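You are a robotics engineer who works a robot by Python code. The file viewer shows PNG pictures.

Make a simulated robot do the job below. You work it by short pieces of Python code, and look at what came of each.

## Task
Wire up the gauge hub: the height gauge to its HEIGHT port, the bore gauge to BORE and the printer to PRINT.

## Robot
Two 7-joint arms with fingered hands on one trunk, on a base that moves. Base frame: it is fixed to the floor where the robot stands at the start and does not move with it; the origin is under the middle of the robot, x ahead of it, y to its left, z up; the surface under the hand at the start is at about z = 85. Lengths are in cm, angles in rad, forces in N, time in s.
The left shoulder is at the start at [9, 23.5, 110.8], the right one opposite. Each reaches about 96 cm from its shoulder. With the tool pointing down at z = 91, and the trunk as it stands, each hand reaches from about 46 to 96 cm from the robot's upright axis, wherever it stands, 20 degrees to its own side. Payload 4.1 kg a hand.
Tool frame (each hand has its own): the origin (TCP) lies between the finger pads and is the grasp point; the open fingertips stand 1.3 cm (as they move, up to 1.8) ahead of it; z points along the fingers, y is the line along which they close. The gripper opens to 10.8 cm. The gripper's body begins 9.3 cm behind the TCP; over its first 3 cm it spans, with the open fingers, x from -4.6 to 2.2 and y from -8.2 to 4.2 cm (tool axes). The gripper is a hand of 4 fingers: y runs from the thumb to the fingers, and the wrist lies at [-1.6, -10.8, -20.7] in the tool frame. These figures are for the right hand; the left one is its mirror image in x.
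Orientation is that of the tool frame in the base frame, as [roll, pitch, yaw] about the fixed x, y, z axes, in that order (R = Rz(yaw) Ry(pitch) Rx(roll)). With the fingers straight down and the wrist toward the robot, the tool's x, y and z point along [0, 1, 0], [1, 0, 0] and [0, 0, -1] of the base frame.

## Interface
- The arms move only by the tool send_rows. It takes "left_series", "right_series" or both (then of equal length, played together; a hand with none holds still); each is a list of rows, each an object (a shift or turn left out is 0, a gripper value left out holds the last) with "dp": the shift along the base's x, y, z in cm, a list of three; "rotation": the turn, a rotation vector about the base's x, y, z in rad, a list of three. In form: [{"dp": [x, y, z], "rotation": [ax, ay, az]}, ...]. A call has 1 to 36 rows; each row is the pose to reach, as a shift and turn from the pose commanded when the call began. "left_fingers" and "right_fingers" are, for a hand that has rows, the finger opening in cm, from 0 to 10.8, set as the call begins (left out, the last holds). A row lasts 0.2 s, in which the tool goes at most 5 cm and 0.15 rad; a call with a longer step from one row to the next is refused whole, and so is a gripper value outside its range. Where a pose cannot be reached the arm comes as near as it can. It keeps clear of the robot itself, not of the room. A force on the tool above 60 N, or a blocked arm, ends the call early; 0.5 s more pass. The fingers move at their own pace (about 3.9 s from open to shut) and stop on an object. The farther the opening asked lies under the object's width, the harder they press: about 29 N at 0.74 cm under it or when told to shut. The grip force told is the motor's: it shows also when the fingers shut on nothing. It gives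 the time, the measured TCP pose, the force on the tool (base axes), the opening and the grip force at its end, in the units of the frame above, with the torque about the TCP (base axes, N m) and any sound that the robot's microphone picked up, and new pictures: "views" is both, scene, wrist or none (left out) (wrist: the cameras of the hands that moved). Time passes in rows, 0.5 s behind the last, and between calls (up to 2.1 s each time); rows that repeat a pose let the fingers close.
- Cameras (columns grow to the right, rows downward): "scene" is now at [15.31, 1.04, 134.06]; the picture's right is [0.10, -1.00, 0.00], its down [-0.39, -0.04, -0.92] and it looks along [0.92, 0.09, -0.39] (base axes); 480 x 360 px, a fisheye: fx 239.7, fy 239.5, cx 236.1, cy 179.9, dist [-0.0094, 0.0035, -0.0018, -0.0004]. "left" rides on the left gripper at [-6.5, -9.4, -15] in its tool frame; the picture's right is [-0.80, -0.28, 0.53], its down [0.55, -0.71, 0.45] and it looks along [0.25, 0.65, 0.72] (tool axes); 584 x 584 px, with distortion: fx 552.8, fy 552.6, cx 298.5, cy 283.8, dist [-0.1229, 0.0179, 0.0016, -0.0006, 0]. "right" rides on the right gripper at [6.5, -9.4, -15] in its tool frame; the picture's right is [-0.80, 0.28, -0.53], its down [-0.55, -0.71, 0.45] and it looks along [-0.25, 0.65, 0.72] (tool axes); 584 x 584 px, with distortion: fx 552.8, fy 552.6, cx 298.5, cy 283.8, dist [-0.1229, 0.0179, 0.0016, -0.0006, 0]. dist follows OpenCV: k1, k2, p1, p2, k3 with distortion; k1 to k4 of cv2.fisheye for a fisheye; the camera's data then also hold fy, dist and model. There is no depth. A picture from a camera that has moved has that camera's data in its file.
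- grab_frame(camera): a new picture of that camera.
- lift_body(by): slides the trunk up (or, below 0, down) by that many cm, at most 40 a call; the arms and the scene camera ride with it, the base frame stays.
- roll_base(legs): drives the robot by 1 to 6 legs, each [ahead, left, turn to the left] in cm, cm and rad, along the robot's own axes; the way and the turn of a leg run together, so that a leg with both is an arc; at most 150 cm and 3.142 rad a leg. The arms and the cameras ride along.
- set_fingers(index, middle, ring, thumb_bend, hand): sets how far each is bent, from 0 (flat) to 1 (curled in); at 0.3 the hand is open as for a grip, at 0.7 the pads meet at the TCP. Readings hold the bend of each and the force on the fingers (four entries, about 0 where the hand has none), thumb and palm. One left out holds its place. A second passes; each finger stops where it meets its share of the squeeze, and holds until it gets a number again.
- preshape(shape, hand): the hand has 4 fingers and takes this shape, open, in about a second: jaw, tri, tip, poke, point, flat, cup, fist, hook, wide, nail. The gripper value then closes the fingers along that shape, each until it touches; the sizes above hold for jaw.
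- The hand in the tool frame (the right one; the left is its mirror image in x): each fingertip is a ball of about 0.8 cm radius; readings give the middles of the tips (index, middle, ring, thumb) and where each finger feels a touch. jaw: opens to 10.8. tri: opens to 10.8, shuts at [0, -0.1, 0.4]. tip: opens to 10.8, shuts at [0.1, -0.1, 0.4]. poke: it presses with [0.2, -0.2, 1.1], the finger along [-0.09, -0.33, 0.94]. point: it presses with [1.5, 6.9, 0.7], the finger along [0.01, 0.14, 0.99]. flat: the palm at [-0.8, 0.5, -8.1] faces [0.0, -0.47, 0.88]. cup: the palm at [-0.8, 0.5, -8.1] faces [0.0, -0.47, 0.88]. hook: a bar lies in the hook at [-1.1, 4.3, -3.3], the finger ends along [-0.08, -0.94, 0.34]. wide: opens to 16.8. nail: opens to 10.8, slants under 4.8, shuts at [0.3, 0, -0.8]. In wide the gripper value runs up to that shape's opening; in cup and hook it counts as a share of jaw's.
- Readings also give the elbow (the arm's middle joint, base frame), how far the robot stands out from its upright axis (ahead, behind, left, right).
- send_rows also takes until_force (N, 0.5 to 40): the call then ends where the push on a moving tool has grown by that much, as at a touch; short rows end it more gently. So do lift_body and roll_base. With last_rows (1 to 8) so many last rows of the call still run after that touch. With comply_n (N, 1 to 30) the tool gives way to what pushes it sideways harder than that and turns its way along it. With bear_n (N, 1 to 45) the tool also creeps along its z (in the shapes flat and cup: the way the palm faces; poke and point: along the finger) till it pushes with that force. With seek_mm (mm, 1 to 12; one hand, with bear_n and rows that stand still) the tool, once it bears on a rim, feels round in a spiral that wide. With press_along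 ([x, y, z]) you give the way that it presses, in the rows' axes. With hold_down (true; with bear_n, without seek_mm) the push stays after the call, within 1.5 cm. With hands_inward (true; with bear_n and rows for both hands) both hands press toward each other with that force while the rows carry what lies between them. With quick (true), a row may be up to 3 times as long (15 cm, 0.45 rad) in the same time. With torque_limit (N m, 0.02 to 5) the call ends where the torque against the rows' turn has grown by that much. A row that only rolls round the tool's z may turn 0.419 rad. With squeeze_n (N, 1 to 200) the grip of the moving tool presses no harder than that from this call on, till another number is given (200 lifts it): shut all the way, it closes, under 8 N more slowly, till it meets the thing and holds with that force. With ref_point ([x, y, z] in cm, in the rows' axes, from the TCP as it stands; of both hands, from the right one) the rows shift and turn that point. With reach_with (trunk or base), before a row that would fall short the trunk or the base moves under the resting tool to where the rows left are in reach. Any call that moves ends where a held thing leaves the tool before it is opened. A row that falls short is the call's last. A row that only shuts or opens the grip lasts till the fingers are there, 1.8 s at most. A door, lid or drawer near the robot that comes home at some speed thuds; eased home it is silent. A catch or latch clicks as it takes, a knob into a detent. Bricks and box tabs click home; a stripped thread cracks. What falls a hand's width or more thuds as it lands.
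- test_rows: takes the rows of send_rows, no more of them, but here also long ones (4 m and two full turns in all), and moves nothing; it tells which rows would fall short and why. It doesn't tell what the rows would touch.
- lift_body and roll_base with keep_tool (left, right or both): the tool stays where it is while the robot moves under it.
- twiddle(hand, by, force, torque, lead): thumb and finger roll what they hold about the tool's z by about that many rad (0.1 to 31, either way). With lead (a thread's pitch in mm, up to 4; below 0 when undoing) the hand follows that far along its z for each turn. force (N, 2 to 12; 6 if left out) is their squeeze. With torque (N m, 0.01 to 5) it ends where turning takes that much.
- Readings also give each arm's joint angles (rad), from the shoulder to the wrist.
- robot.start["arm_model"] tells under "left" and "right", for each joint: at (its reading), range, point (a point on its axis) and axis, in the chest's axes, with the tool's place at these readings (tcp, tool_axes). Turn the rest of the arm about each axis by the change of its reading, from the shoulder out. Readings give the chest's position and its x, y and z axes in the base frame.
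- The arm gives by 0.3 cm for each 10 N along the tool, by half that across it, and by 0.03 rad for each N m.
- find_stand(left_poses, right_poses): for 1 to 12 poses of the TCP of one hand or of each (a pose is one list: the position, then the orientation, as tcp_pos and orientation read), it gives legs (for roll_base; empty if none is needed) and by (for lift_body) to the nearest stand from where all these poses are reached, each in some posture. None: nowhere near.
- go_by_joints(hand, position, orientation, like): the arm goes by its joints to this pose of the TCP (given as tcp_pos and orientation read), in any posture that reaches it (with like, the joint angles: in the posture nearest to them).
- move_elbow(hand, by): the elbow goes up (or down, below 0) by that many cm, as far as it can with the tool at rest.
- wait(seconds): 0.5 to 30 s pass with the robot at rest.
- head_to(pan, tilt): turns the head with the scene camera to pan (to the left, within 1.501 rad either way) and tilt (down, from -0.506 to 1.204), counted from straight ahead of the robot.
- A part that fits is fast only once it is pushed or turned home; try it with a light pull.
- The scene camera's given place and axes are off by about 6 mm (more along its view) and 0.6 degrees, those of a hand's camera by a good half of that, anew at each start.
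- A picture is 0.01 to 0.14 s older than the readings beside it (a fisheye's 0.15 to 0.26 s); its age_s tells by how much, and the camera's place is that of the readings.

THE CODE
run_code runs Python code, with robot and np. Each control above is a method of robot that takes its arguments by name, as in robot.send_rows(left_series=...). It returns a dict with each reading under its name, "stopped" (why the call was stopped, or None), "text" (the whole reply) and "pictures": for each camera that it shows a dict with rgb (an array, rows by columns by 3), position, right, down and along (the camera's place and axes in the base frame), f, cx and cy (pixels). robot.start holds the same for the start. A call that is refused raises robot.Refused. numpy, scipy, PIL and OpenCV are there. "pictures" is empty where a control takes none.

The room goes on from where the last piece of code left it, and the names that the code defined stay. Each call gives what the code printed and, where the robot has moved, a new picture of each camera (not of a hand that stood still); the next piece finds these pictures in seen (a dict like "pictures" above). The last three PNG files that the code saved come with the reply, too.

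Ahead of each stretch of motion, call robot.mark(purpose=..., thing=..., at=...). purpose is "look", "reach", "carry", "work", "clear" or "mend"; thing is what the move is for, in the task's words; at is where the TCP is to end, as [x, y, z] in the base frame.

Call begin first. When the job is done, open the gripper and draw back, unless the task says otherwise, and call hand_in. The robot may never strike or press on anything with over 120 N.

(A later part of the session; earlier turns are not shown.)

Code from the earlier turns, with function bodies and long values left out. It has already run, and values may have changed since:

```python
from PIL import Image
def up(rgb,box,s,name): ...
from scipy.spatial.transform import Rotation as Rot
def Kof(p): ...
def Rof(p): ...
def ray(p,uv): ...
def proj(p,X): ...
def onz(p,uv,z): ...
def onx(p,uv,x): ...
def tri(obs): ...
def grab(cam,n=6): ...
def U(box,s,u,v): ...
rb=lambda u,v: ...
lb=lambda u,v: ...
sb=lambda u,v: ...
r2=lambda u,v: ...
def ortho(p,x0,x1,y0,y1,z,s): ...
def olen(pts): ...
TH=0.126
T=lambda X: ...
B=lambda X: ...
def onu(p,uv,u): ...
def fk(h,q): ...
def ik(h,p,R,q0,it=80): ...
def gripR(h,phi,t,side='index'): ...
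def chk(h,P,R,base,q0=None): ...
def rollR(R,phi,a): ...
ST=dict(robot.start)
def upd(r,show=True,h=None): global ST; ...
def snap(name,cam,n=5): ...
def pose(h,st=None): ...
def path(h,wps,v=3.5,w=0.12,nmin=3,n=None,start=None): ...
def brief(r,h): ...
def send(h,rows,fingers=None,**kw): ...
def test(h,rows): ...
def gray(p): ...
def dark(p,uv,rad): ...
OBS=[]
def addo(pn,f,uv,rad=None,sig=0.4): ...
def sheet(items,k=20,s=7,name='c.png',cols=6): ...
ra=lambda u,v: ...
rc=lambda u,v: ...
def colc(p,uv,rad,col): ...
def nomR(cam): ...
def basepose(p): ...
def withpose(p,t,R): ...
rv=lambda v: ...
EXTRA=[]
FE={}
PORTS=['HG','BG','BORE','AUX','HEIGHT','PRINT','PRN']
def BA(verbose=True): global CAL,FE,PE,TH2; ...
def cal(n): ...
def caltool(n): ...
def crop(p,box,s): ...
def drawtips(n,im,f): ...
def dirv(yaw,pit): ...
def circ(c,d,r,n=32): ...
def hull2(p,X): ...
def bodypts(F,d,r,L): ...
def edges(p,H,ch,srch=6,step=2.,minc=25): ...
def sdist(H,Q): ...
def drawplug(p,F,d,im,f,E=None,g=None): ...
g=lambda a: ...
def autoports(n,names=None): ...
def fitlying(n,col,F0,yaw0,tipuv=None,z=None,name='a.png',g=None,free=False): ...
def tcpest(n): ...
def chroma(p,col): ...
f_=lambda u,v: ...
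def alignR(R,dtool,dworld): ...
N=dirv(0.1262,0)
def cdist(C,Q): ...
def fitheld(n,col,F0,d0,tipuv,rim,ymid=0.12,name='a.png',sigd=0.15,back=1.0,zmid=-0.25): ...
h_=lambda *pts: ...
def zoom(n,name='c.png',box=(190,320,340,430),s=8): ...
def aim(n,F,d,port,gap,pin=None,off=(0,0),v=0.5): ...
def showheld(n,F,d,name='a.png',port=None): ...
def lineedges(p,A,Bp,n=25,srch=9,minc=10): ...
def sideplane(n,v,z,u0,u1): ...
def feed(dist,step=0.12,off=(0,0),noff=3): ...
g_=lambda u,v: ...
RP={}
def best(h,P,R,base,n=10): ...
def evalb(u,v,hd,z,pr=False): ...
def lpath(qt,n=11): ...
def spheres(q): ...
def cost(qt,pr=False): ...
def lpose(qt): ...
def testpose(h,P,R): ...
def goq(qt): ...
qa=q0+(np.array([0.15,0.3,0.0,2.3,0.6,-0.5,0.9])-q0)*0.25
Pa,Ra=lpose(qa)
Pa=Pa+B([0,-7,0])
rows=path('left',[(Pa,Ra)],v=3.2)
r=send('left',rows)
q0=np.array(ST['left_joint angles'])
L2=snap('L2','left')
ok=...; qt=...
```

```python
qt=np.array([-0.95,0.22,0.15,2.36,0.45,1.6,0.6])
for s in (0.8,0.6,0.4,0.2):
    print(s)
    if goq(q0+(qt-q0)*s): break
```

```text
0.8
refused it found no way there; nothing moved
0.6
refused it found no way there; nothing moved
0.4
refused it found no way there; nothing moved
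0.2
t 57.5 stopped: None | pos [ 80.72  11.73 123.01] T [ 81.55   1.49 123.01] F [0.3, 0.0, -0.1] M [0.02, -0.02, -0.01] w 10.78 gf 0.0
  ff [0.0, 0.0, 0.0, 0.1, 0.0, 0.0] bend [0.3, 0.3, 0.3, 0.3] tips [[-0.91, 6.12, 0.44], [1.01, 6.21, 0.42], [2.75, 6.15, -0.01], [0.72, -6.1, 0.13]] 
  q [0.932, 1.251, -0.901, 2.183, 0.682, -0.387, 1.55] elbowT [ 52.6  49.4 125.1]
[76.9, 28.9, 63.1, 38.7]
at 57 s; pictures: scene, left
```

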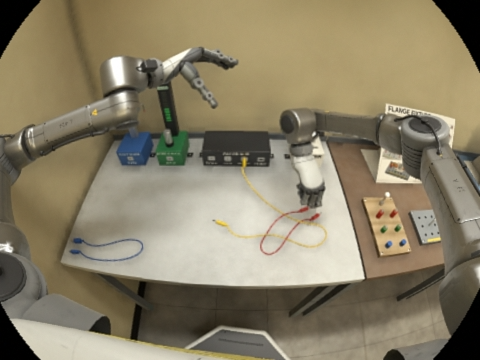

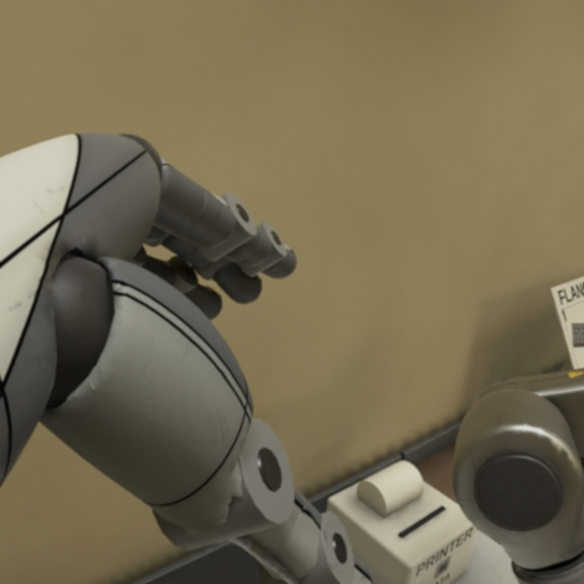

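```python
p=cal('R20')
for uv in [(345,33),(455,138),(400,85)]: print('cart',T(onz(p,uv,0)),T(onz(p,uv,8)))
S21=snap('S21','scene');p=cal('S21')
for uv in [(291,314),(300,318)]: print('leg foot',T(onz(p,uv,0)))
f_=lambda u,v:np.array([u,v],float)
RP['R1']=fitlying('R20','r',onz(cal('R20'),(191,417),85.6),-1.1,tipuv=f_(160,402),name='a.png')
RP['R2']=fitlying('R20','r',onz(cal('R20'),(180,321),85.6),-1.0,tipuv=f_(150,310),name='b.png')
targets={'R1':(RP['R1'][0]-dirv(RP['R1'][1],0)*1.9,gripR('left',RP['R1'][1],0)),
'R2':(RP['R2'][0]-dirv(RP['R2'][1],0)*1.9,gripR('left',RP['R2'][1],0)),
'Y2':(np.array([66.2,10.7,85.4]),gripR('left',1.37,0)),
'BORE':(FE['BORE']-N*1.5,rollR(gripR('left',TH+.12,0),TH,-.5)),
'BG':(FE['BG']-N*1.5,rollR(gripR('left',TH+.12,0),TH,-.1)),
'HG':(FE['HG']-N*1.5,rollR(gripR('left',TH+.12,0),TH,-.1)),
'BL':(B([54,49.5,85.5]),gripR('left',1.6,0.3)),
'PRINT':(FE['PRINT']-N*1.5,gripR('left',TH,0.3)),'PRN':(FE['PRN']-N*1.5,gripR('left',TH,0.3))}
def evalb(u,v,hd,z,seed,pr=False):
    b=B([u,v,0]);base=(b[0],b[1],hd,z);o=[]
    for k,(P,R) in targets.items():
        q,err,mg,pts=chk('left',P,R,base,seed); o.append(round(mg,2) if err<.1 else -round(err,1))
        if pr: print('   ',k,q.round(2),T(pts[3]).round(0))
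    print((u,v,hd,z),dict(zip(targets,map(float,o))))
sa=[1.3,.8,-1.5,1.5,1.2,-1.6,2.4];sb_=[1.3,.8,-1.5,1.5,-1.9,1.6,-.7]
for a in [(22,-15,0,18),(22,-22,0,18),(22,-22,.126,18),(24,-18,.126,18)]:
    evalb(*a,sa);evalb(*a,sb_)
evalb(22,-18,0,18,sb_,True);evalb(22,-18,0,18,sa,True)
```

```text
cart [-139.107  -88.301    0.   ] [-122.304  -83.564    8.   ]
cart [-149.885  -23.374    0.   ] [-132.268  -23.541    8.   ]
cart [-144.242  -56.353    0.   ] [-127.051  -54.029    8.   ]
leg foot [ 53.252 -35.071   0.   ]
leg foot [ 50.289 -40.517   0.   ]
R20 front [ 75.497 -14.794  85.621] T [ 73.039 -24.164  85.621] yaw -1.0141994209084675 r 0.5858091670772996 70
R20 front [ 73.388 -18.324  85.621] T [ 70.503 -27.401  85.621] yaw -0.872769831079411 r 0.5816691485125723 65
(22, -15, 0, 18) {'R1': 0.14, 'R2': 0.13, 'Y2': -23.5, 'BORE': 0.32, 'BG': 0.38, 'HG': 0.52, 'BL': -23.7, 'PRINT': 0.1, 'PRN': 0.03}
(22, -15, 0, 18) {'R1': 0.61, 'R2': 0.51, 'Y2': 0.55, 'BORE': 0.71, 'BG': 0.59, 'HG': 0.72, 'BL': 0.63, 'PRINT': 0.5, 'PRN': 0.35}
(22, -22, 0, 18) {'R1': 0.1, 'R2': 0.06, 'Y2': -27.3, 'BORE': 0.45, 'BG': 0.43, 'HG': 0.6, 'BL': -16.4, 'PRINT': 0.14, 'PRN': 0.04}
(22, -22, 0, 18) {'R1': 0.59, 'R2': 0.57, 'Y2': 0.53, 'BORE': 0.73, 'BG': 0.64, 'HG': 0.76, 'BL': 0.68, 'PRINT': 0.53, 'PRN': 0.44}
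(22, -22, 0.126, 18) {'R1': 0.15, 'R2': 0.11, 'Y2': -22.1, 'BORE': 0.5, 'BG': 0.43, 'HG': 0.57, 'BL': -9.5, 'PRINT': 0.14, 'PRN': 0.04}
(22, -22, 0.126, 18) {'R1': 0.61, 'R2': 0.53, 'Y2': 0.51, 'BORE': 0.71, 'BG': 0.63, 'HG': 0.61, 'BL': 0.58, 'PRINT': 0.54, 'PRN': 0.37}
(24, -18, 0.126, 18) {'R1': 0.14, 'R2': 0.12, 'Y2': -20.8, 'BORE': 0.38, 'BG': 0.39, 'HG': 0.52, 'BL': -15.4, 'PRINT': 0.09, 'PRN': 0.01}
(24, -18, 0.126, 18) {'R1': 0.56, 'R2': 0.43, 'Y2': 0.53, 'BORE': 0.71, 'BG': 0.6, 'HG': 0.73, 'BL': 0.58, 'PRINT': 0.51, 'PRN': 0.27}
    R1 [ 1.63  0.29 -1.97  1.74 -2.1   1.37 -0.61] [ 72.  -4. 130.]
    R2 [ 1.66  0.16 -1.97  1.65 -1.95  1.41 -0.49] [ 70.  -9. 130.]
    Y2 [ 1.19  0.95 -1.72  1.63 -1.3   1.47  0.61] [ 66.  24. 123.]
    BORE [ 1.21  1.05 -1.54  1.23 -1.55  1.29 -0.91] [ 65.  26. 126.]
    BG [ 1.27  1.11 -1.7   1.18 -1.8   1.4  -0.91] [ 64.  27. 128.]
    HG [ 1.12  1.23 -1.59  0.91 -1.8   1.26 -1.28] [ 60.  32. 127.]
    BL [ 0.48  1.68 -1.36  1.46 -1.61  1.35  0.09] [ 43.  42. 130.]
    PRINT [ 1.54  0.49 -1.91  1.24 -1.81  1.5  -0.2 ] [ 72.   4. 129.]
    PRN [ 1.54  0.05 -1.85  0.7  -1.73  1.59 -0.35] [ 69. -12. 124.]
(22, -18, 0, 18) {'R1': 0.6, 'R2': 0.57, 'Y2': 0.54, 'BORE': 0.72, 'BG': 0.61, 'HG': 0.75, 'BL': 0.65, 'PRINT': 0.51, 'PRN': 0.41}
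    R1 [ 1.07  0.44 -1.64  2.03  0.55 -1.88  2.42] [ 68.   8. 112.]
    R2 [ 1.2   0.31 -1.72  2.    0.78 -1.91  2.71] [ 69.   1. 115.]
    Y2 [ 1.93  0.29 -2.57  1.88  2.86 -0.67  3.  ] [ 70.  -6. 140.]
    BORE [ 1.06  1.06 -1.32  1.66  1.38 -1.42  2.63] [ 63.  28. 123.]
    BG [ 1.03  1.13 -1.4   1.58  1.14 -1.6   2.56] [ 62.  30. 123.]
    HG [ 0.86  1.23 -1.23  1.33  1.06 -1.45  2.21] [ 57.  34. 122.]
    BL [-0.1   1.64 -0.68  1.88  1.37 -1.52  3.  ] [ 38.  43. 128.]
    PRINT [ 0.6  -0.28 -0.05  1.26 -0.9  -1.82  1.92] [ 52. -11.  98.]
    PRN [ 0.89 -0.37 -0.28  0.77 -0.59 -1.9   2.37] [ 56. -17. 106.]
(22, -18, 0, 18) {'R1': 0.12, 'R2': 0.1, 'Y2': -25.0, 'BORE': 0.38, 'BG': 0.41, 'HG': 0.55, 'BL': -20.7, 'PRINT': 0.12, 'PRN': 0.03}
at 57 s; pictures: a.png, b.png
```

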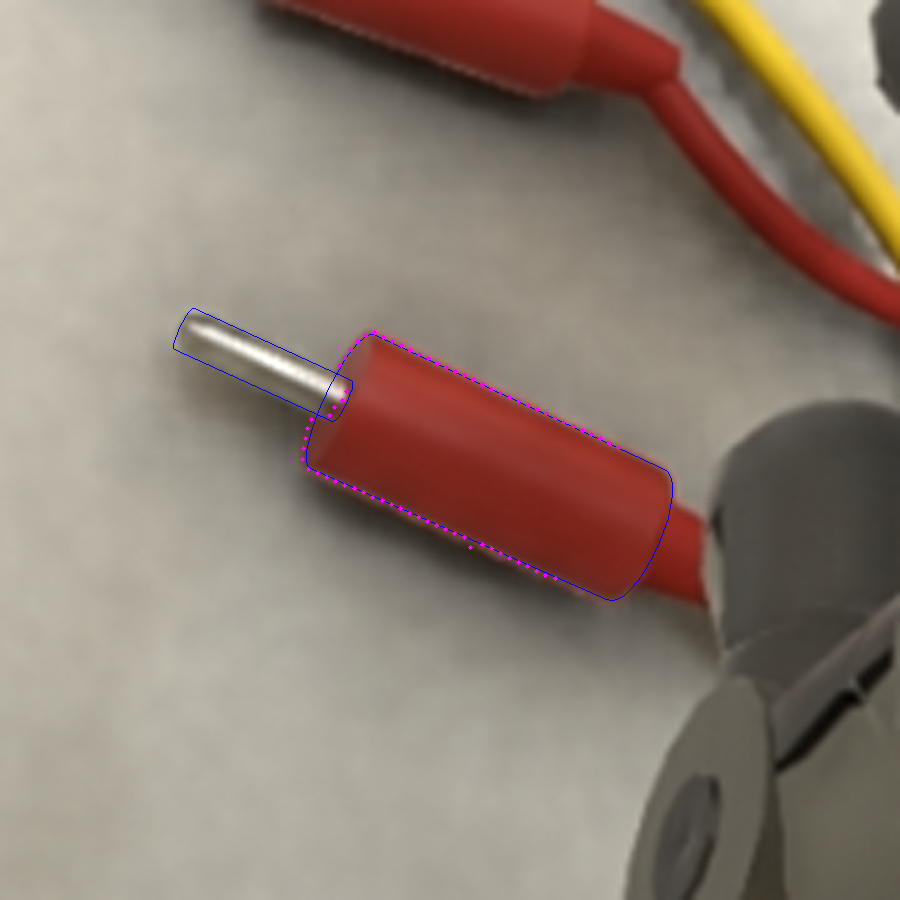

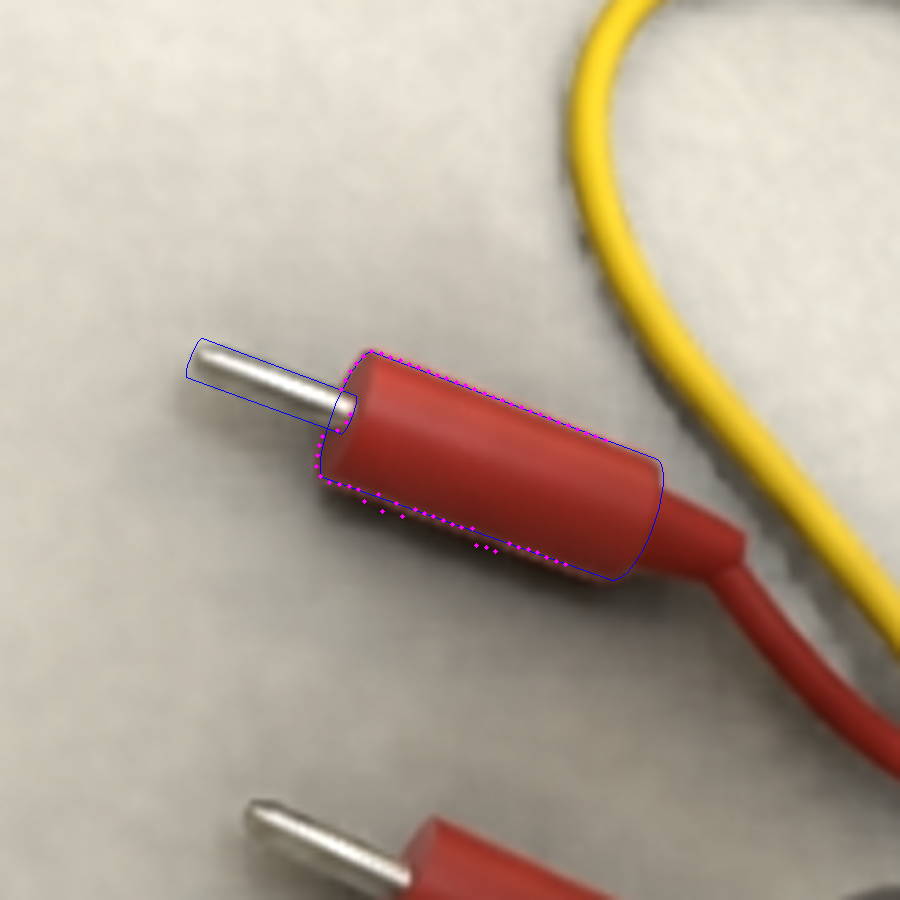

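```python
evalb(18,-20,0,18,sb_,True)
Ppark=np.array([64,-36,108.]);Rpark=gripR('right',0.9,0)
t_,R_=pose('right')
rows=path('right',[(t_+[-1.5,-3,6],gripR('right',-.7,0)),(Ppark,Rpark)],v=3.5,w=.118);rt=test('right',rows)
assert 'every row is in reach' in rt
robot.mark(purpose='clear',thing='right hand, out of the left hand\'s way',at=Ppark.tolist())
r=send('right',rows)
b=B([18,-20,0]);x0,y0,h0=ST['robot x, y, heading']
robot.mark(purpose='reach',thing='red lead (bore gauge), first plug',at=[74.5,-13.2,85.3])
r=upd(robot.roll_base(legs=[[float(b[0]-x0),float(b[1]-y0),0]]));brief(r,'left');print(r['robot x, y, heading'],r['stands out'],r['chest position'])
L3=snap('L3','left');R22=snap('R22','right');S22=snap('S22','scene',8)
```

```text
R1 [ 1.59  0.39 -1.94  1.69 -2.14  1.34 -0.73] [ 68.  -2. 130.]
    R2 [ 1.63  0.25 -1.96  1.62 -2.    1.39 -0.59] [ 67.  -8. 129.]
    Y2 [ 1.21  0.95 -1.74  1.5  -1.27  1.5   0.48] [ 63.  22. 124.]
    BORE [ 1.22  0.99 -1.54  1.02 -1.51  1.3  -1.06] [ 62.  22. 125.]
    BG [ 1.26  1.03 -1.68  0.95 -1.77  1.38 -1.06] [ 62.  23. 127.]
    HG [ 1.12  1.09 -1.57  0.59 -1.74  1.23 -1.47] [ 59.  26. 124.]
    BL [ 0.6   1.61 -1.43  1.3  -1.58  1.39 -0.  ] [ 41.  39. 129.]
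    PRINT [ 1.5   0.5  -1.88  1.12 -1.85  1.47 -0.33] [ 68.   3. 128.]
    PRN [ 1.5   0.04 -1.81  0.54 -1.79  1.57 -0.49] [ 64. -14. 123.]
(18, -20, 0, 18) {'R1': 0.62, 'R2': 0.61, 'Y2': 0.51, 'BORE': 0.7, 'BG': 0.63, 'HG': 0.55, 'BL': 0.61, 'PRINT': 0.54, 'PRN': 0.44}
18 rows: every row is in reach
right fingertips at the last pose, as now bent (base frame): [[65.7, -37.1, 108.8], [63.2, -36.5, 113.2], [61.8, -37.7, 114.1], [62.4, -34.8, 109.0]]
t 62.2 stopped: None | pos [ 64.   -36.13 108.13] T [ 58.95 -43.89 108.13] F [-0.2, -0.2, 0.4] M [0.0, -0.01, -0.01] w 2.37 gf 0.1
  ff [0.0, 0.0, 0.1, 0.0, 0.0, 0.0] bend [0.7, 0.93, 0.95, 0.3] tips [[0.23, 1.97, -0.68], [-0.78, -0.43, -5.14], [-2.74, -0.63, -5.98], [0.01, -2.0, -0.92]] 
  q [1.808, 1.592, -1.848, 2.314, -2.051, 1.353, -1.307] elbowT [ 31.5 -61.4 143.1]
   right joints allow a turn about the tool's z of : [5.061, -1.047]
t 64.3 stopped: None | pos [ 84.41  -5.74 123.18] T [ 83.02 -16.3  123.18] F [-0.6, 0.6, 0.3] M [-0.02, -0.04, 0.01] w 10.78 gf 0.1
  ff [0.1, 0.0, 0.1, 0.0, 0.0, 0.1] bend [0.3, 0.3, 0.3, 0.3] tips [[-0.91, 6.12, 0.44], [1.01, 6.21, 0.42], [2.75, 6.15, -0.01], [0.72, -6.1, 0.13]] 
  q [0.935, 1.248, -0.904, 2.178, 0.686, -0.386, 1.546] elbowT [ 54.1  32.1 124.8]
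[20.4, -17.48, 0.001] [72.0, 28.9, 62.9, 65.0] [20.72, -17.25, 127.63]
at 64 s; pictures: scene, right, left
```

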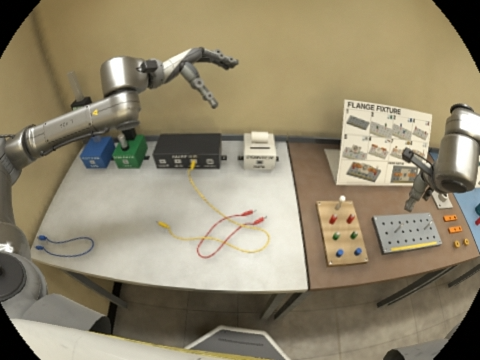

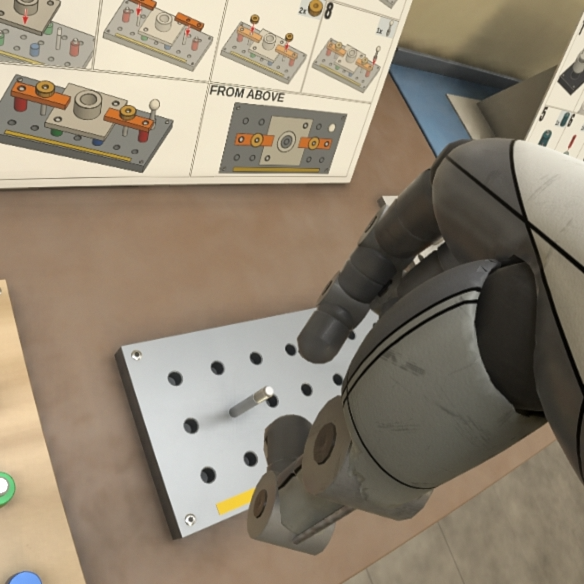

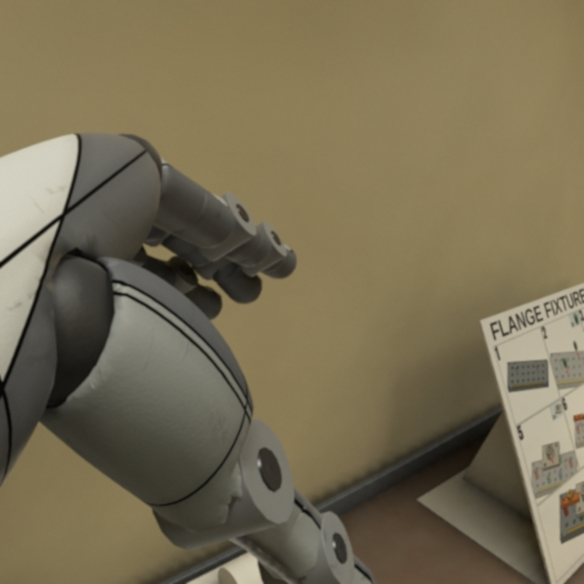

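```python
def curbase():
    x,y,h=ST['robot x, y, heading'];return (x,y,h,ST['chest position'][2]-109.5)
F,yw=RP['R1'];Rg=gripR('left',yw,0);Ph=F-dirv(yw,0)*1.95;Ph[2]=96
q,err,mg,pts=chk('left',Ph,Rg,curbase(),[1.2,.6,-1.4,1.8,-2.3,1.5,-.9]);print(q,err,mg);lpath(q)
robot.mark(purpose='reach',thing='red lead (bore gauge), first plug',at=[Ph[0],Ph[1],85.3])
r=upd(robot.preshape(shape='nail',hand='left'))
try:
    r=upd(robot.go_by_joints(hand='left',position=Ph.tolist(),orientation=Rot.from_matrix(Rg).as_euler('xyz').tolist(),like=q.tolist()));brief(r,'left')
    L4=snap('L4','left')
except robot.Refused as e: print('refused',e)
```

```text
[ 1.776  0.492 -1.887  1.823 -1.982  1.371 -0.784] 4.301021765514879e-14 0.6362955417191729
0.0 tcp [ 83. -16. 123.] tips [ 89. -19. 126.] [ 77. -15. 120.] cam [ 70.  -6. 133.] wrist [ 73.   4. 130.] elbow [ 54.  32. 125.] dev 0.0
0.1 tcp [ 80. -22. 125.] tips [ 84. -26. 130.] [ 77. -19. 120.] cam [ 67.  -9. 130.] wrist [ 72.  -0. 131.] elbow [ 57.  30. 125.] dev 6.0
0.2 tcp [ 77. -27. 126.] tips [ 77. -32. 131.] [ 77. -23. 120.] cam [ 66. -11. 126.] wrist [ 72.  -4. 131.] elbow [ 59.  27. 125.] dev 12.0
0.3 tcp [ 72. -31. 125.] tips [ 69. -37. 128.] [ 76. -27. 120.] cam [ 66. -14. 123.] wrist [ 70.  -9. 130.] elbow [ 62.  24. 126.] dev 17.6
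0.4 tcp [ 67. -35. 122.] tips [ 61. -39. 123.] [ 73. -32. 120.] cam [ 67. -16. 120.] wrist [ 68. -12. 129.] elbow [ 64.  21. 127.] dev 22.1
0.5 tcp [ 62. -37. 117.] tips [ 55. -39. 115.] [ 69. -36. 119.] cam [ 68. -19. 118.] wrist [ 66. -16. 128.] elbow [ 65.  17. 128.] dev 24.5
0.6 tcp [ 58. -36. 111.] tips [ 53. -36. 107.] [ 63. -39. 116.] cam [ 69. -22. 118.] wrist [ 64. -19. 126.] elbow [ 67.  14. 130.] dev 24.4
0.7 tcp [ 57. -34. 105.] tips [ 55. -32.  99.] [ 59. -39. 110.] cam [ 69. -26. 117.] wrist [ 63. -22. 124.] elbow [ 67.  10. 132.] dev 21.3
0.8 tcp [ 59. -30.  99.] tips [ 60. -26.  93.] [ 57. -36. 103.] cam [ 68. -29. 116.] wrist [ 62. -23. 121.] elbow [ 68.   7. 134.] dev 15.4
0.9 tcp [ 64. -26.  96.] tips [ 69. -22.  92.] [ 60. -31.  98.] cam [ 66. -31. 114.] wrist [ 61. -24. 119.] elbow [ 68.   3. 136.] dev 7.8
1.0 tcp [ 72. -22.  96.] tips [ 78. -19.  95.] [ 66. -25.  95.] cam [ 66. -32. 111.] wrist [ 62. -25. 117.] elbow [ 67.  -0. 138.] dev 0.0
chest frame [ 54.   4. -32.] [ 44.  -0. -11.] [46. 25. 11.] [ 49.  -6. -17.]
t 69.0 stopped: None | pos [ 74.43 -13.28  96.05] T [ 72.17 -22.53  96.05] F [0.4, -0.2, 0.7] M [-0.03, 0.01, -0.02] w 10.09 gf 0.1
  ff [0.1, 0.1, 0.0, 0.0, 0.1, 0.1] bend [0.31, 0.93, 0.95, 0.31] tips [[-0.12, 6.08, 0.33], [0.94, -0.41, -5.13], [2.73, -0.71, -5.88], [0.72, -6.1, 0.13]] 
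  q [1.775, 0.492, -1.869, 1.831, -1.986, 1.391, -0.778] elbowT [ 67.4  -0.3 137.8]
at 70 s; pictures: scene, left
```

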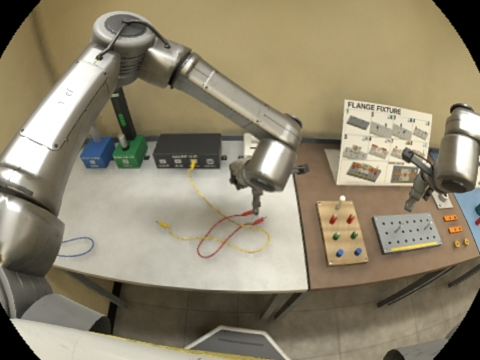

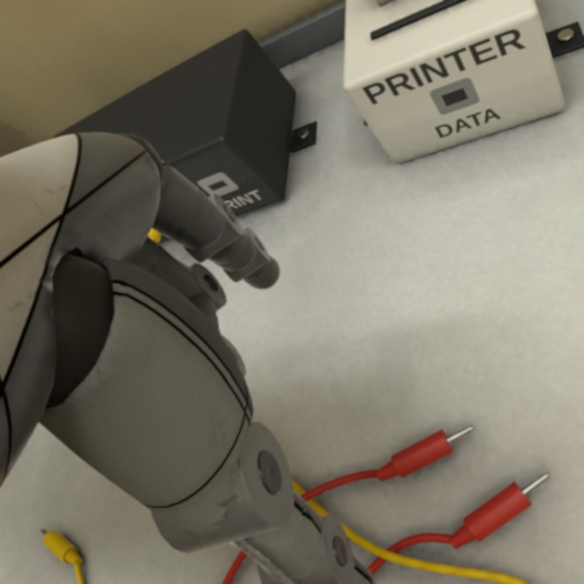

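```python
autoports('L4',['PRN','PRINT']);addo('L2','AUX',U((400,440),7,197,688));addo('L2','PRINT',U((400,440),7,838,176))
print('scHR pred',proj(cal('L4'),FE['scHR']))
a1=fitlying('L4','r',*RP['R1'],tipuv=np.array([472,428.]),name='a.png');a2=fitlying('L4','r',*RP['R2'],tipuv=np.array([549,475.]),name='b.png')
for k,a,b in (('R1m',a1,RP['R1']),('R2m',a2,RP['R2'])):
    addo('L4',k,proj(cal('L4'),a[0]),sig=.7);addo('R20',k,proj(cal('R20'),b[0]),sig=.7);EXTRA.append((k,np.array([0,0,85.61]),np.array([1e6,1e6,.08])))
BA()
sheet([o for o in OBS if o[0] in('L4','L2') and o[1] in PORTS],cols=4,s=7)
```

```text
L4 PRN [454.723  96.881] [ 0.8 -0.3]
L4 PRINT [221.525 191.502] [3.  7.2]
scHR pred [302.909 132.955]
L4 front [ 75.392 -14.863  85.621] T [ 72.926 -24.219  85.621] yaw -1.0493298438735739 r 0.5857646765646629 61
L4 front [ 73.308 -18.479  85.621] T [ 70.404 -27.545  85.621] yaw -0.8747429525563155 r 0.5883481018169247 69
L0 [-0.03   0.028 -0.039 -0.     0.001  0.002] {}
L1 [-0.018 -0.015 -0.001 -0.     0.     0.   ] {}
L2 [-0.008 -0.042  0.003 -0.001  0.    -0.001] {}
L4 [ 0.069  0.026  0.061  0.004 -0.001 -0.003] {'PRINT': (np.float64(-0.4), np.float64(-1.2))}
R0 [-0.012  0.012  0.003 -0.001  0.     0.001] {}
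R1 [ 0.019  0.004  0.045 -0.001 -0.001  0.001] {}
R10 [-0.014  0.001 -0.041  0.     0.001 -0.   ] {}
R12 [-0.018  0.01  -0.027  0.     0.    -0.   ] {}
R2 [ 0.037  0.005 -0.028  0.     0.    -0.001] {}
R20 [ 0.007  0.026  0.008  0.    -0.    -0.   ] {}
R4 [ 0.008 -0.051  0.013  0.001 -0.    -0.001] {}
R7 [-0.023  0.001  0.006  0.     0.    -0.   ] {}
R8 [-0.013  0.008 -0.015  0.     0.    -0.   ] {}
S0 [ 0.014 -0.002  0.011  0.    -0.001 -0.   ] {}
S1 [-0.002 -0.011  0.007  0.    -0.    -0.   ] {}
S13 [-0.017  0.001 -0.02  -0.     0.001  0.   ] {}
tool obs R2 [-0.228 -0.171]
tool obs R0 [-0.114 -1.56 ]
tool obs L0 [-0.188  1.056]
tool obs L0 [-0.005  0.922]
cost 79.33974810202558 145 theta 0.12365956879746758
scene [ 0.507  0.361  0.505  0.004 -0.002  0.001] [0.28  0.333 0.226 0.004 0.004 0.003]
right [ 0.052 -0.048  0.079  0.004 -0.002  0.002] [0.062 0.073 0.104 0.002 0.002 0.002]
left [ 0.214  0.172 -0.049  0.007 -0.002  0.01 ] [0.083 0.085 0.115 0.002 0.002 0.002]
AUX [90.38 13.33 88.98] T [91.34  1.87 88.98] [0.08 0.06 0.08]
BG [87.88 34.39 89.  ] T [91.5  23.07 89.  ] [0.12 0.08 0.11]
BORE [89.66 19.11 88.98] T [91.35  7.69 88.98] [0.08 0.06 0.08]
HEIGHT [91.1   7.56 88.99] T [91.33 -3.94 88.99] [0.07 0.06 0.08]
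HG [86.   50.42 89.  ] T [91.66 39.21 89.  ] [0.14 0.11 0.12]
PRINT [91.82  1.8  88.99] T [91.32 -9.76 88.99] [0.07 0.06 0.08]
PRN [ 94.14 -15.39  89.06] T [ 91.46 -27.1   89.06] [0.11 0.06 0.1 ]
R1m [ 75.5  -14.7   85.65] T [ 73.05 -24.07  85.65] [0.06 0.06 0.06]
R2m [ 73.37 -18.26  85.59] T [ 70.49 -27.34  85.59] [0.07 0.06 0.06]
Y1c [70.06 10.36 85.6 ] T [70.81  1.48 85.6 ] [0.08 0.07 0.08]
Y2c [66.21 11.12 85.6 ] T [67.08  2.71 85.6 ] [0.07 0.06 0.09]
r1tip [ 76.61 -16.34  85.6 ] T [ 73.95 -25.84  85.6 ] [0.1  0.08 0.1 ]
r2tip [ 74.32 -19.44  85.6 ] T [ 71.29 -28.62  85.6 ] [0.1  0.08 0.1 ]
scB [94.63 28.95 85.5 ] T [97.52 16.83 85.5 ] [0.14 0.09 0.13]
scHL [95.21 24.38 85.52] T [97.52 12.22 85.52] [0.15 0.1  0.14]
scHR [98.43 -1.9  85.51] T [ 97.42 -14.25  85.51] [0.15 0.09 0.14]
scP [99.2  -7.97 85.52] T [ 97.42 -20.38  85.52] [0.15 0.09 0.13]
at 70 s; pictures: a.png, b.png, c.png
```

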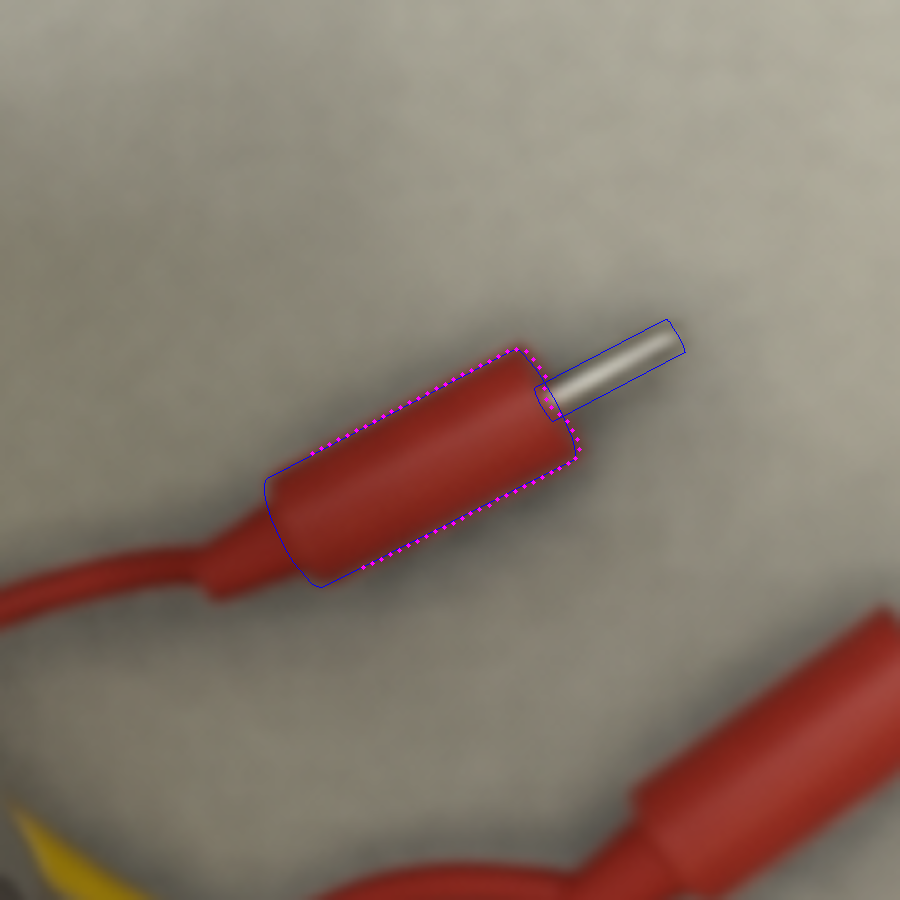

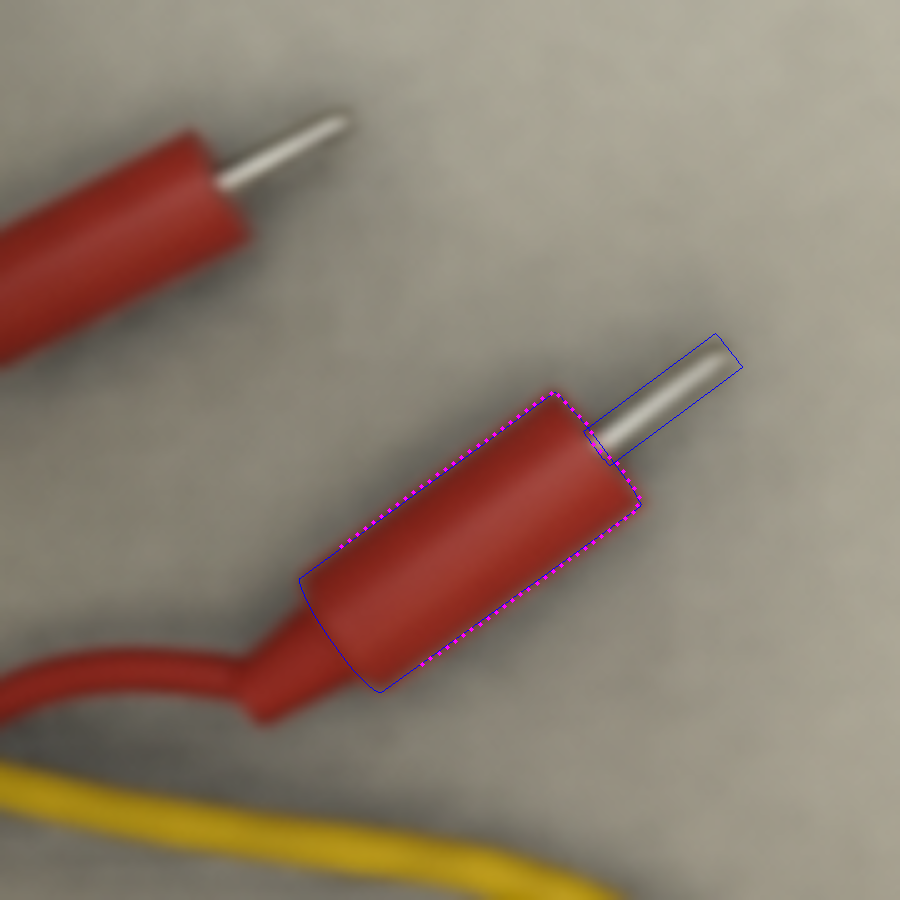

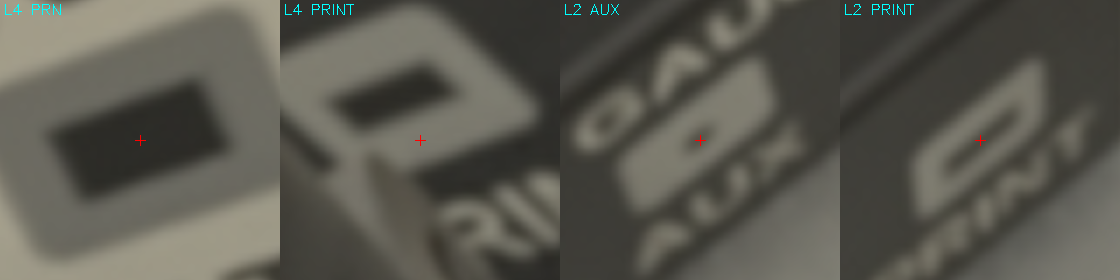

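```python
addo('L4','PRINT',(217.5,185.5));BA()
F,yw=fitlying('L4','r',*a1,tipuv=np.array([472,428.]),name='a.png')
def grasp_pose(h,F,yw,back=1.95,t=0.0,side=0.05):
    Rg=gripR(h,yw,t);P=F-dirv(yw,0)*back+Rg[:,1]*side;return P,Rg
Pg,Rg=grasp_pose('left',F,yw);Pg[2]=88.3
r=send('left',path('left',[(Pg,Rg)],n=13,start=tcpest('L4')),fingers=2.0)
L5=snap('L5','left')
im,f=crop(L5,(190,250,470,540),4);drawtips('L5',im,f);drawplug(cal('L5'),F,dirv(yw,0),im,f);Image.fromarray(im).save('a.png')
```

```text
L0 [-0.015 -0.008 -0.001 -0.     0.    -0.   ] {}
L1 [-0.02  -0.009 -0.004 -0.     0.001  0.   ] {}
L2 [ 0.028  0.021  0.013  0.001 -0.001 -0.   ] {}
L4 [ 0.025  0.011 -0.002  0.    -0.    -0.   ] {}
R0 [-0.017  0.029 -0.006  0.001  0.     0.001] {}
R1 [ 0.012  0.008  0.022 -0.    -0.001  0.   ] {}
R10 [-0.008 -0.007 -0.025  0.     0.    -0.   ] {}
R12 [-0.011 -0.002 -0.021 -0.     0.    -0.   ] {}
R2 [ 0.038  0.018 -0.02  -0.     0.     0.   ] {}
R20 [-0.005 -0.004  0.012 -0.     0.     0.   ] {}
R4 [ 0.003 -0.038  0.024  0.    -0.    -0.001] {}
R7 [-0.023 -0.007  0.013 -0.    -0.    -0.   ] {}
R8 [-0.006 -0.003 -0.009  0.     0.    -0.   ] {}
S0 [ 0.013  0.     0.007  0.    -0.     0.   ] {}
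S1 [-0.002 -0.011  0.006  0.    -0.    -0.   ] {}
S13 [-0.013  0.002 -0.015 -0.     0.001  0.   ] {}
tool obs R2 [0.109 0.555]
tool obs R0 [ 0.034 -0.94 ]
tool obs L0 [-0.157  0.453]
tool obs L0 [0.654 0.306]
cost 22.25230834342601 145 theta 0.12526070123252808
scene [ 0.405  0.314  0.62   0.004 -0.001  0.001] [0.28  0.333 0.225 0.004 0.004 0.003]
right [ 0.046 -0.109  0.033  0.002 -0.002  0.004] [0.062 0.074 0.104 0.002 0.002 0.002]
left [0.066 0.066 0.196 0.002 0.003 0.004] [0.082 0.084 0.115 0.002 0.002 0.002]
AUX [90.3  13.34 89.07] T [91.26  1.89 89.07] [0.07 0.06 0.08]
BG [87.7  34.28 89.07] T [91.31 22.98 89.07] [0.12 0.08 0.11]
BORE [89.57 19.1  89.07] T [91.26  7.69 89.07] [0.08 0.06 0.08]
HEIGHT [91.02  7.59 89.07] T [91.25 -3.91 89.07] [0.07 0.06 0.08]
HG [85.74 50.17 89.06] T [91.36 39.   89.06] [0.14 0.11 0.12]
PRINT [91.75  1.83 89.07] T [91.25 -9.72 89.07] [0.07 0.06 0.08]
PRN [ 93.92 -15.33  89.06] T [ 91.25 -27.01  89.06] [0.1  0.06 0.1 ]
R1m [ 75.46 -14.78  85.61] T [ 73.01 -24.14  85.61] [0.06 0.06 0.06]
R2m [ 73.36 -18.34  85.6 ] T [ 70.48 -27.41  85.6 ] [0.07 0.06 0.06]
Y1c [70.06 10.4  85.63] T [70.82  1.51 85.63] [0.08 0.07 0.08]
Y2c [66.21 11.15 85.64] T [67.09  2.74 85.64] [0.07 0.06 0.09]
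r1tip [ 76.5  -16.25  85.63] T [ 73.85 -25.73  85.63] [0.1  0.08 0.1 ]
r2tip [ 74.2  -19.33  85.63] T [ 71.18 -28.5   85.63] [0.1  0.08 0.1 ]
scB [94.42 28.87 85.62] T [97.3  16.78 85.62] [0.14 0.09 0.13]
scHL [95.   24.33 85.63] T [97.31 12.2  85.63] [0.15 0.1  0.14]
scHR [98.25 -1.88 85.62] T [ 97.24 -14.21  85.62] [0.15 0.09 0.14]
scP [99.01 -7.92 85.63] T [ 97.23 -20.3   85.63] [0.15 0.09 0.13]
L4 front [ 75.457 -14.773  85.626] T [ 73.002 -24.138  85.626] yaw -1.0533705899559955 r 0.5825706726978813 62
t 75.4 stopped: None | pos [ 74.47 -12.84  88.02] T [ 72.27 -22.1   88.02] F [-0.7, -0.2, 0.4] M [0.03, -0.03, 0.01] w 1.99 gf 0.1
  ff [0.1, 0.0, 0.0, 0.1, 0.0, 0.0] bend [0.71, 0.93, 0.95, 0.29] tips [[-0.3, 1.83, -0.68], [0.94, -0.41, -5.13], [2.81, -0.73, -6.1], [0.02, -1.84, -0.88]] 
  q [1.649, 0.419, -1.936, 1.758, -2.121, 1.332, -0.744] elbowT [ 68.2  -1.4 132.1]
   left joints allow a turn about the tool's z of : [3.142, -4.538]
at 75 s; pictures: scene, left, a.png
```

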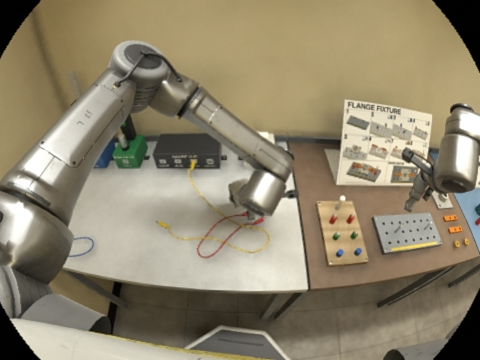

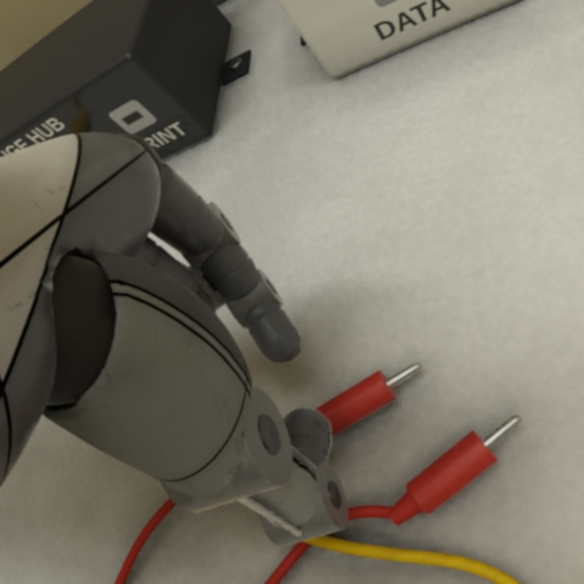

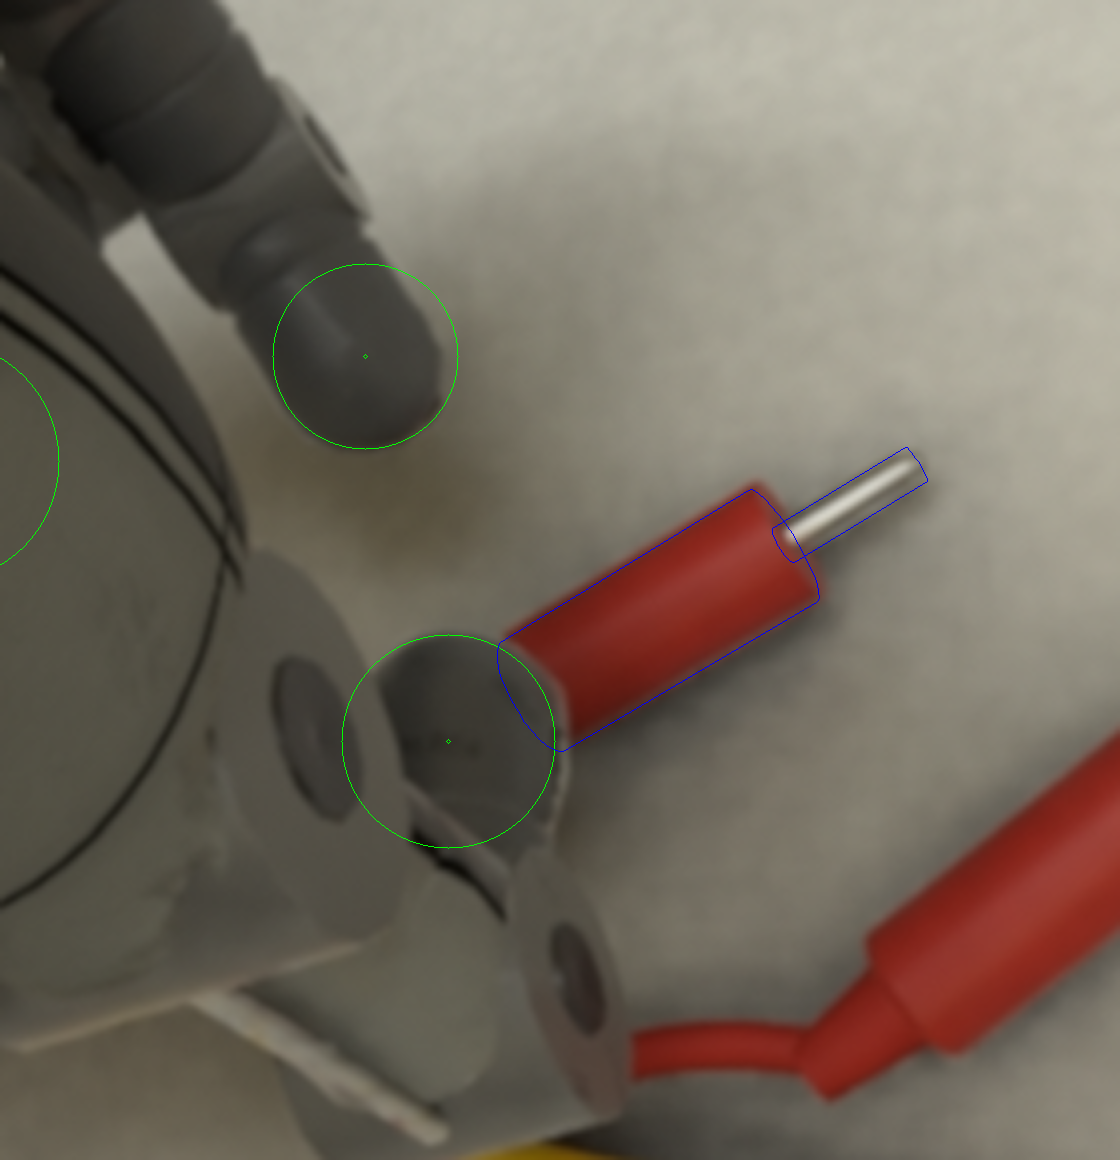

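```python
autoports('L5',['PRINT'])
a1=fitlying('L5','r',F,yw,tipuv=U((190,250),4,921,463),name='a.png');a2=fitlying('L5','r',*RP['R2'],tipuv=np.array([520,418.]),name='b.png')
for k,a in (('R1m',a1),('R2m',a2)): addo('L5',k,proj(cal('L5'),a[0]),sig=.7)
BA(False);F,yw=fitlying('L5','r',*a1,tipuv=U((190,250),4,921,463),name='a.png')
Pg,Rg=grasp_pose('left',F,yw,back=1.9,side=-0.05);Pg[2]=85.65;print(Pg,tcpest('L5')[0])
r=send('left',path('left',[(Pg,Rg)],v=0.9,start=tcpest('L5')))
r=send('left',[{'dp':[0,0,0]}]*5,bear_n=3)
r=send('left',[{'dp':[0,0,0]}]*5,fingers=0,squeeze_n=5,bear_n=3)
L6=snap('L6','left')
im,f=crop(L6,(190,250,470,540),4);drawtips('L6',im,f);drawplug(cal('L6'),F,dirv(yw,0),im,f);Image.fromarray(im).save('a.png')
if min(r['left_finger forces'][0],r['left_finger forces'][4])>2.5 and r['left_fingertips'][0][1]-r['left_fingertips'][3][1]>1.8:
    robot.mark(purpose='carry',thing='red lead plug to the BORE port',at=(FE['BORE']-N*2).round(1).tolist())
    r=send('left',[{'dp':[0,0,z]} for z in (0.3,0.9,1.6,2.3,3.0,3.6)],fingers=0,squeeze_n=14)
    L7=snap('L7','left')
    im,f=crop(L7,(190,250,470,540),4);drawtips('L7',im,f);Image.fromarray(im).save('b.png')
```

```text
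L5 PRINT [132.009 117.458] [0.6 0.1]
L5 front [ 75.499 -14.806  85.626] T [ 73.04  -24.176  85.626] yaw -1.0602737579028039 r 0.5836237665941519 79
L5 front [ 73.393 -18.341  85.626] T [ 70.506 -27.418  85.626] yaw -0.8822684148806585 r 0.5829457970404492 94
L5 front [ 75.482 -14.804  85.625] T [ 73.023 -24.172  85.625] yaw -1.0600943844321238 r 0.5846392709305384 79
[ 74.51  -13.171  85.65 ] [ 74.449 -12.898  88.17 ]
t 76.5 stopped: None | pos [ 74.46 -13.07  85.85] T [ 72.23 -22.32  85.85] F [0.1, -0.1, 0.0] M [0.03, 0.0, 0.01] w 1.99 gf 0.0
  ff [0.0, 0.1, 0.1, 0.0, 0.0, 0.0] bend [0.71, 0.93, 0.95, 0.29] tips [[-0.3, 1.83, -0.68], [0.94, -0.41, -5.13], [2.81, -0.73, -6.1], [0.02, -1.84, -0.88]] 
  q [1.611, 0.387, -1.957, 1.723, -2.166, 1.318, -0.735] elbowT [ 68.2  -2.2 130.1]
   left joints allow a turn about the tool's z of : [2.967, -4.538]
t 77.8 stopped: None | pos [ 74.38 -12.98  85.29] T [ 72.16 -22.22  85.29] F [-0.2, -0.3, -0.2] M [-0.02, 0.05, -0.02] w 1.99 gf 0.0
  ff [0.0, 0.0, 0.0, 0.1, 0.1, 0.0] bend [0.71, 0.93, 0.95, 0.29] tips [[-0.3, 1.83, -0.68], [0.94, -0.41, -5.13], [2.81, -0.73, -6.1], [0.02, -1.84, -0.88]] 
  q [1.602, 0.382, -1.96, 1.714, -2.171, 1.314, -0.733] elbowT [ 68.2  -1.9 129.8]
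   left_mean force : [0.08, 0.13, -0.31]
   right_mean force : [-0.01, 0.03, 0.19]
   left joints allow a turn about the tool's z of : [2.967, -4.538]
t 80.2 stopped: None | pos [ 74.47 -13.09  85.15] T [ 72.23 -22.34  85.15] F [-0.3, 0.5, 2.8] M [-0.02, -0.04, 0.03] w 0.75 gf 4.7
  ff [4.7, 0.0, 0.1, 0.0, 4.8, 0.1] bend [0.73, 0.99, 1.0, 0.29] tips [[-0.27, 1.21, -0.78], [0.92, -0.28, -6.15], [2.65, -0.62, -6.86], [-0.14, -1.12, -0.9]] 
  q [1.599, 0.38, -1.962, 1.71, -2.175, 1.314, -0.733] elbowT [ 68.3  -2.4 129.9]
   left_mean force : [-0.43, 0.19, 3.02]
   left_touch : [[-0.28, 0.6, -0.7], None, None, [-0.24, -0.57, -0.5]]
   right_mean force : [0.19, -0.18, 0.41]
   left joints allow a turn about the tool's z of : [2.967, -4.538]
t 81.9 stopped: None | pos [ 74.36 -12.93  88.62] T [ 72.15 -22.17  88.62] F [-0.2, 0.9, -0.2] M [0.02, -0.03, 0.05] w 0.61 gf 13.6
  ff [11.3, 0.0, 0.1, 0.2, 11.8, 0.0] bend [0.73, 1.0, 1.0, 0.29] tips [[-0.24, 1.11, -0.88], [0.85, -0.3, -6.32], [2.75, -0.58, -7.05], [-0.24, -1.01, -0.95]] 
  q [1.658, 0.421, -1.934, 1.77, -2.126, 1.335, -0.749] elbowT [ 68.   -1.4 132.6]
   left_touch : [[-0.31, 0.65, -0.57], None, None, [-0.09, -0.36, -0.5]]
   left joints allow a turn about the tool's z of : [3.142, -4.538]
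at 82 s; pictures: scene, left, a.png, b.png
```

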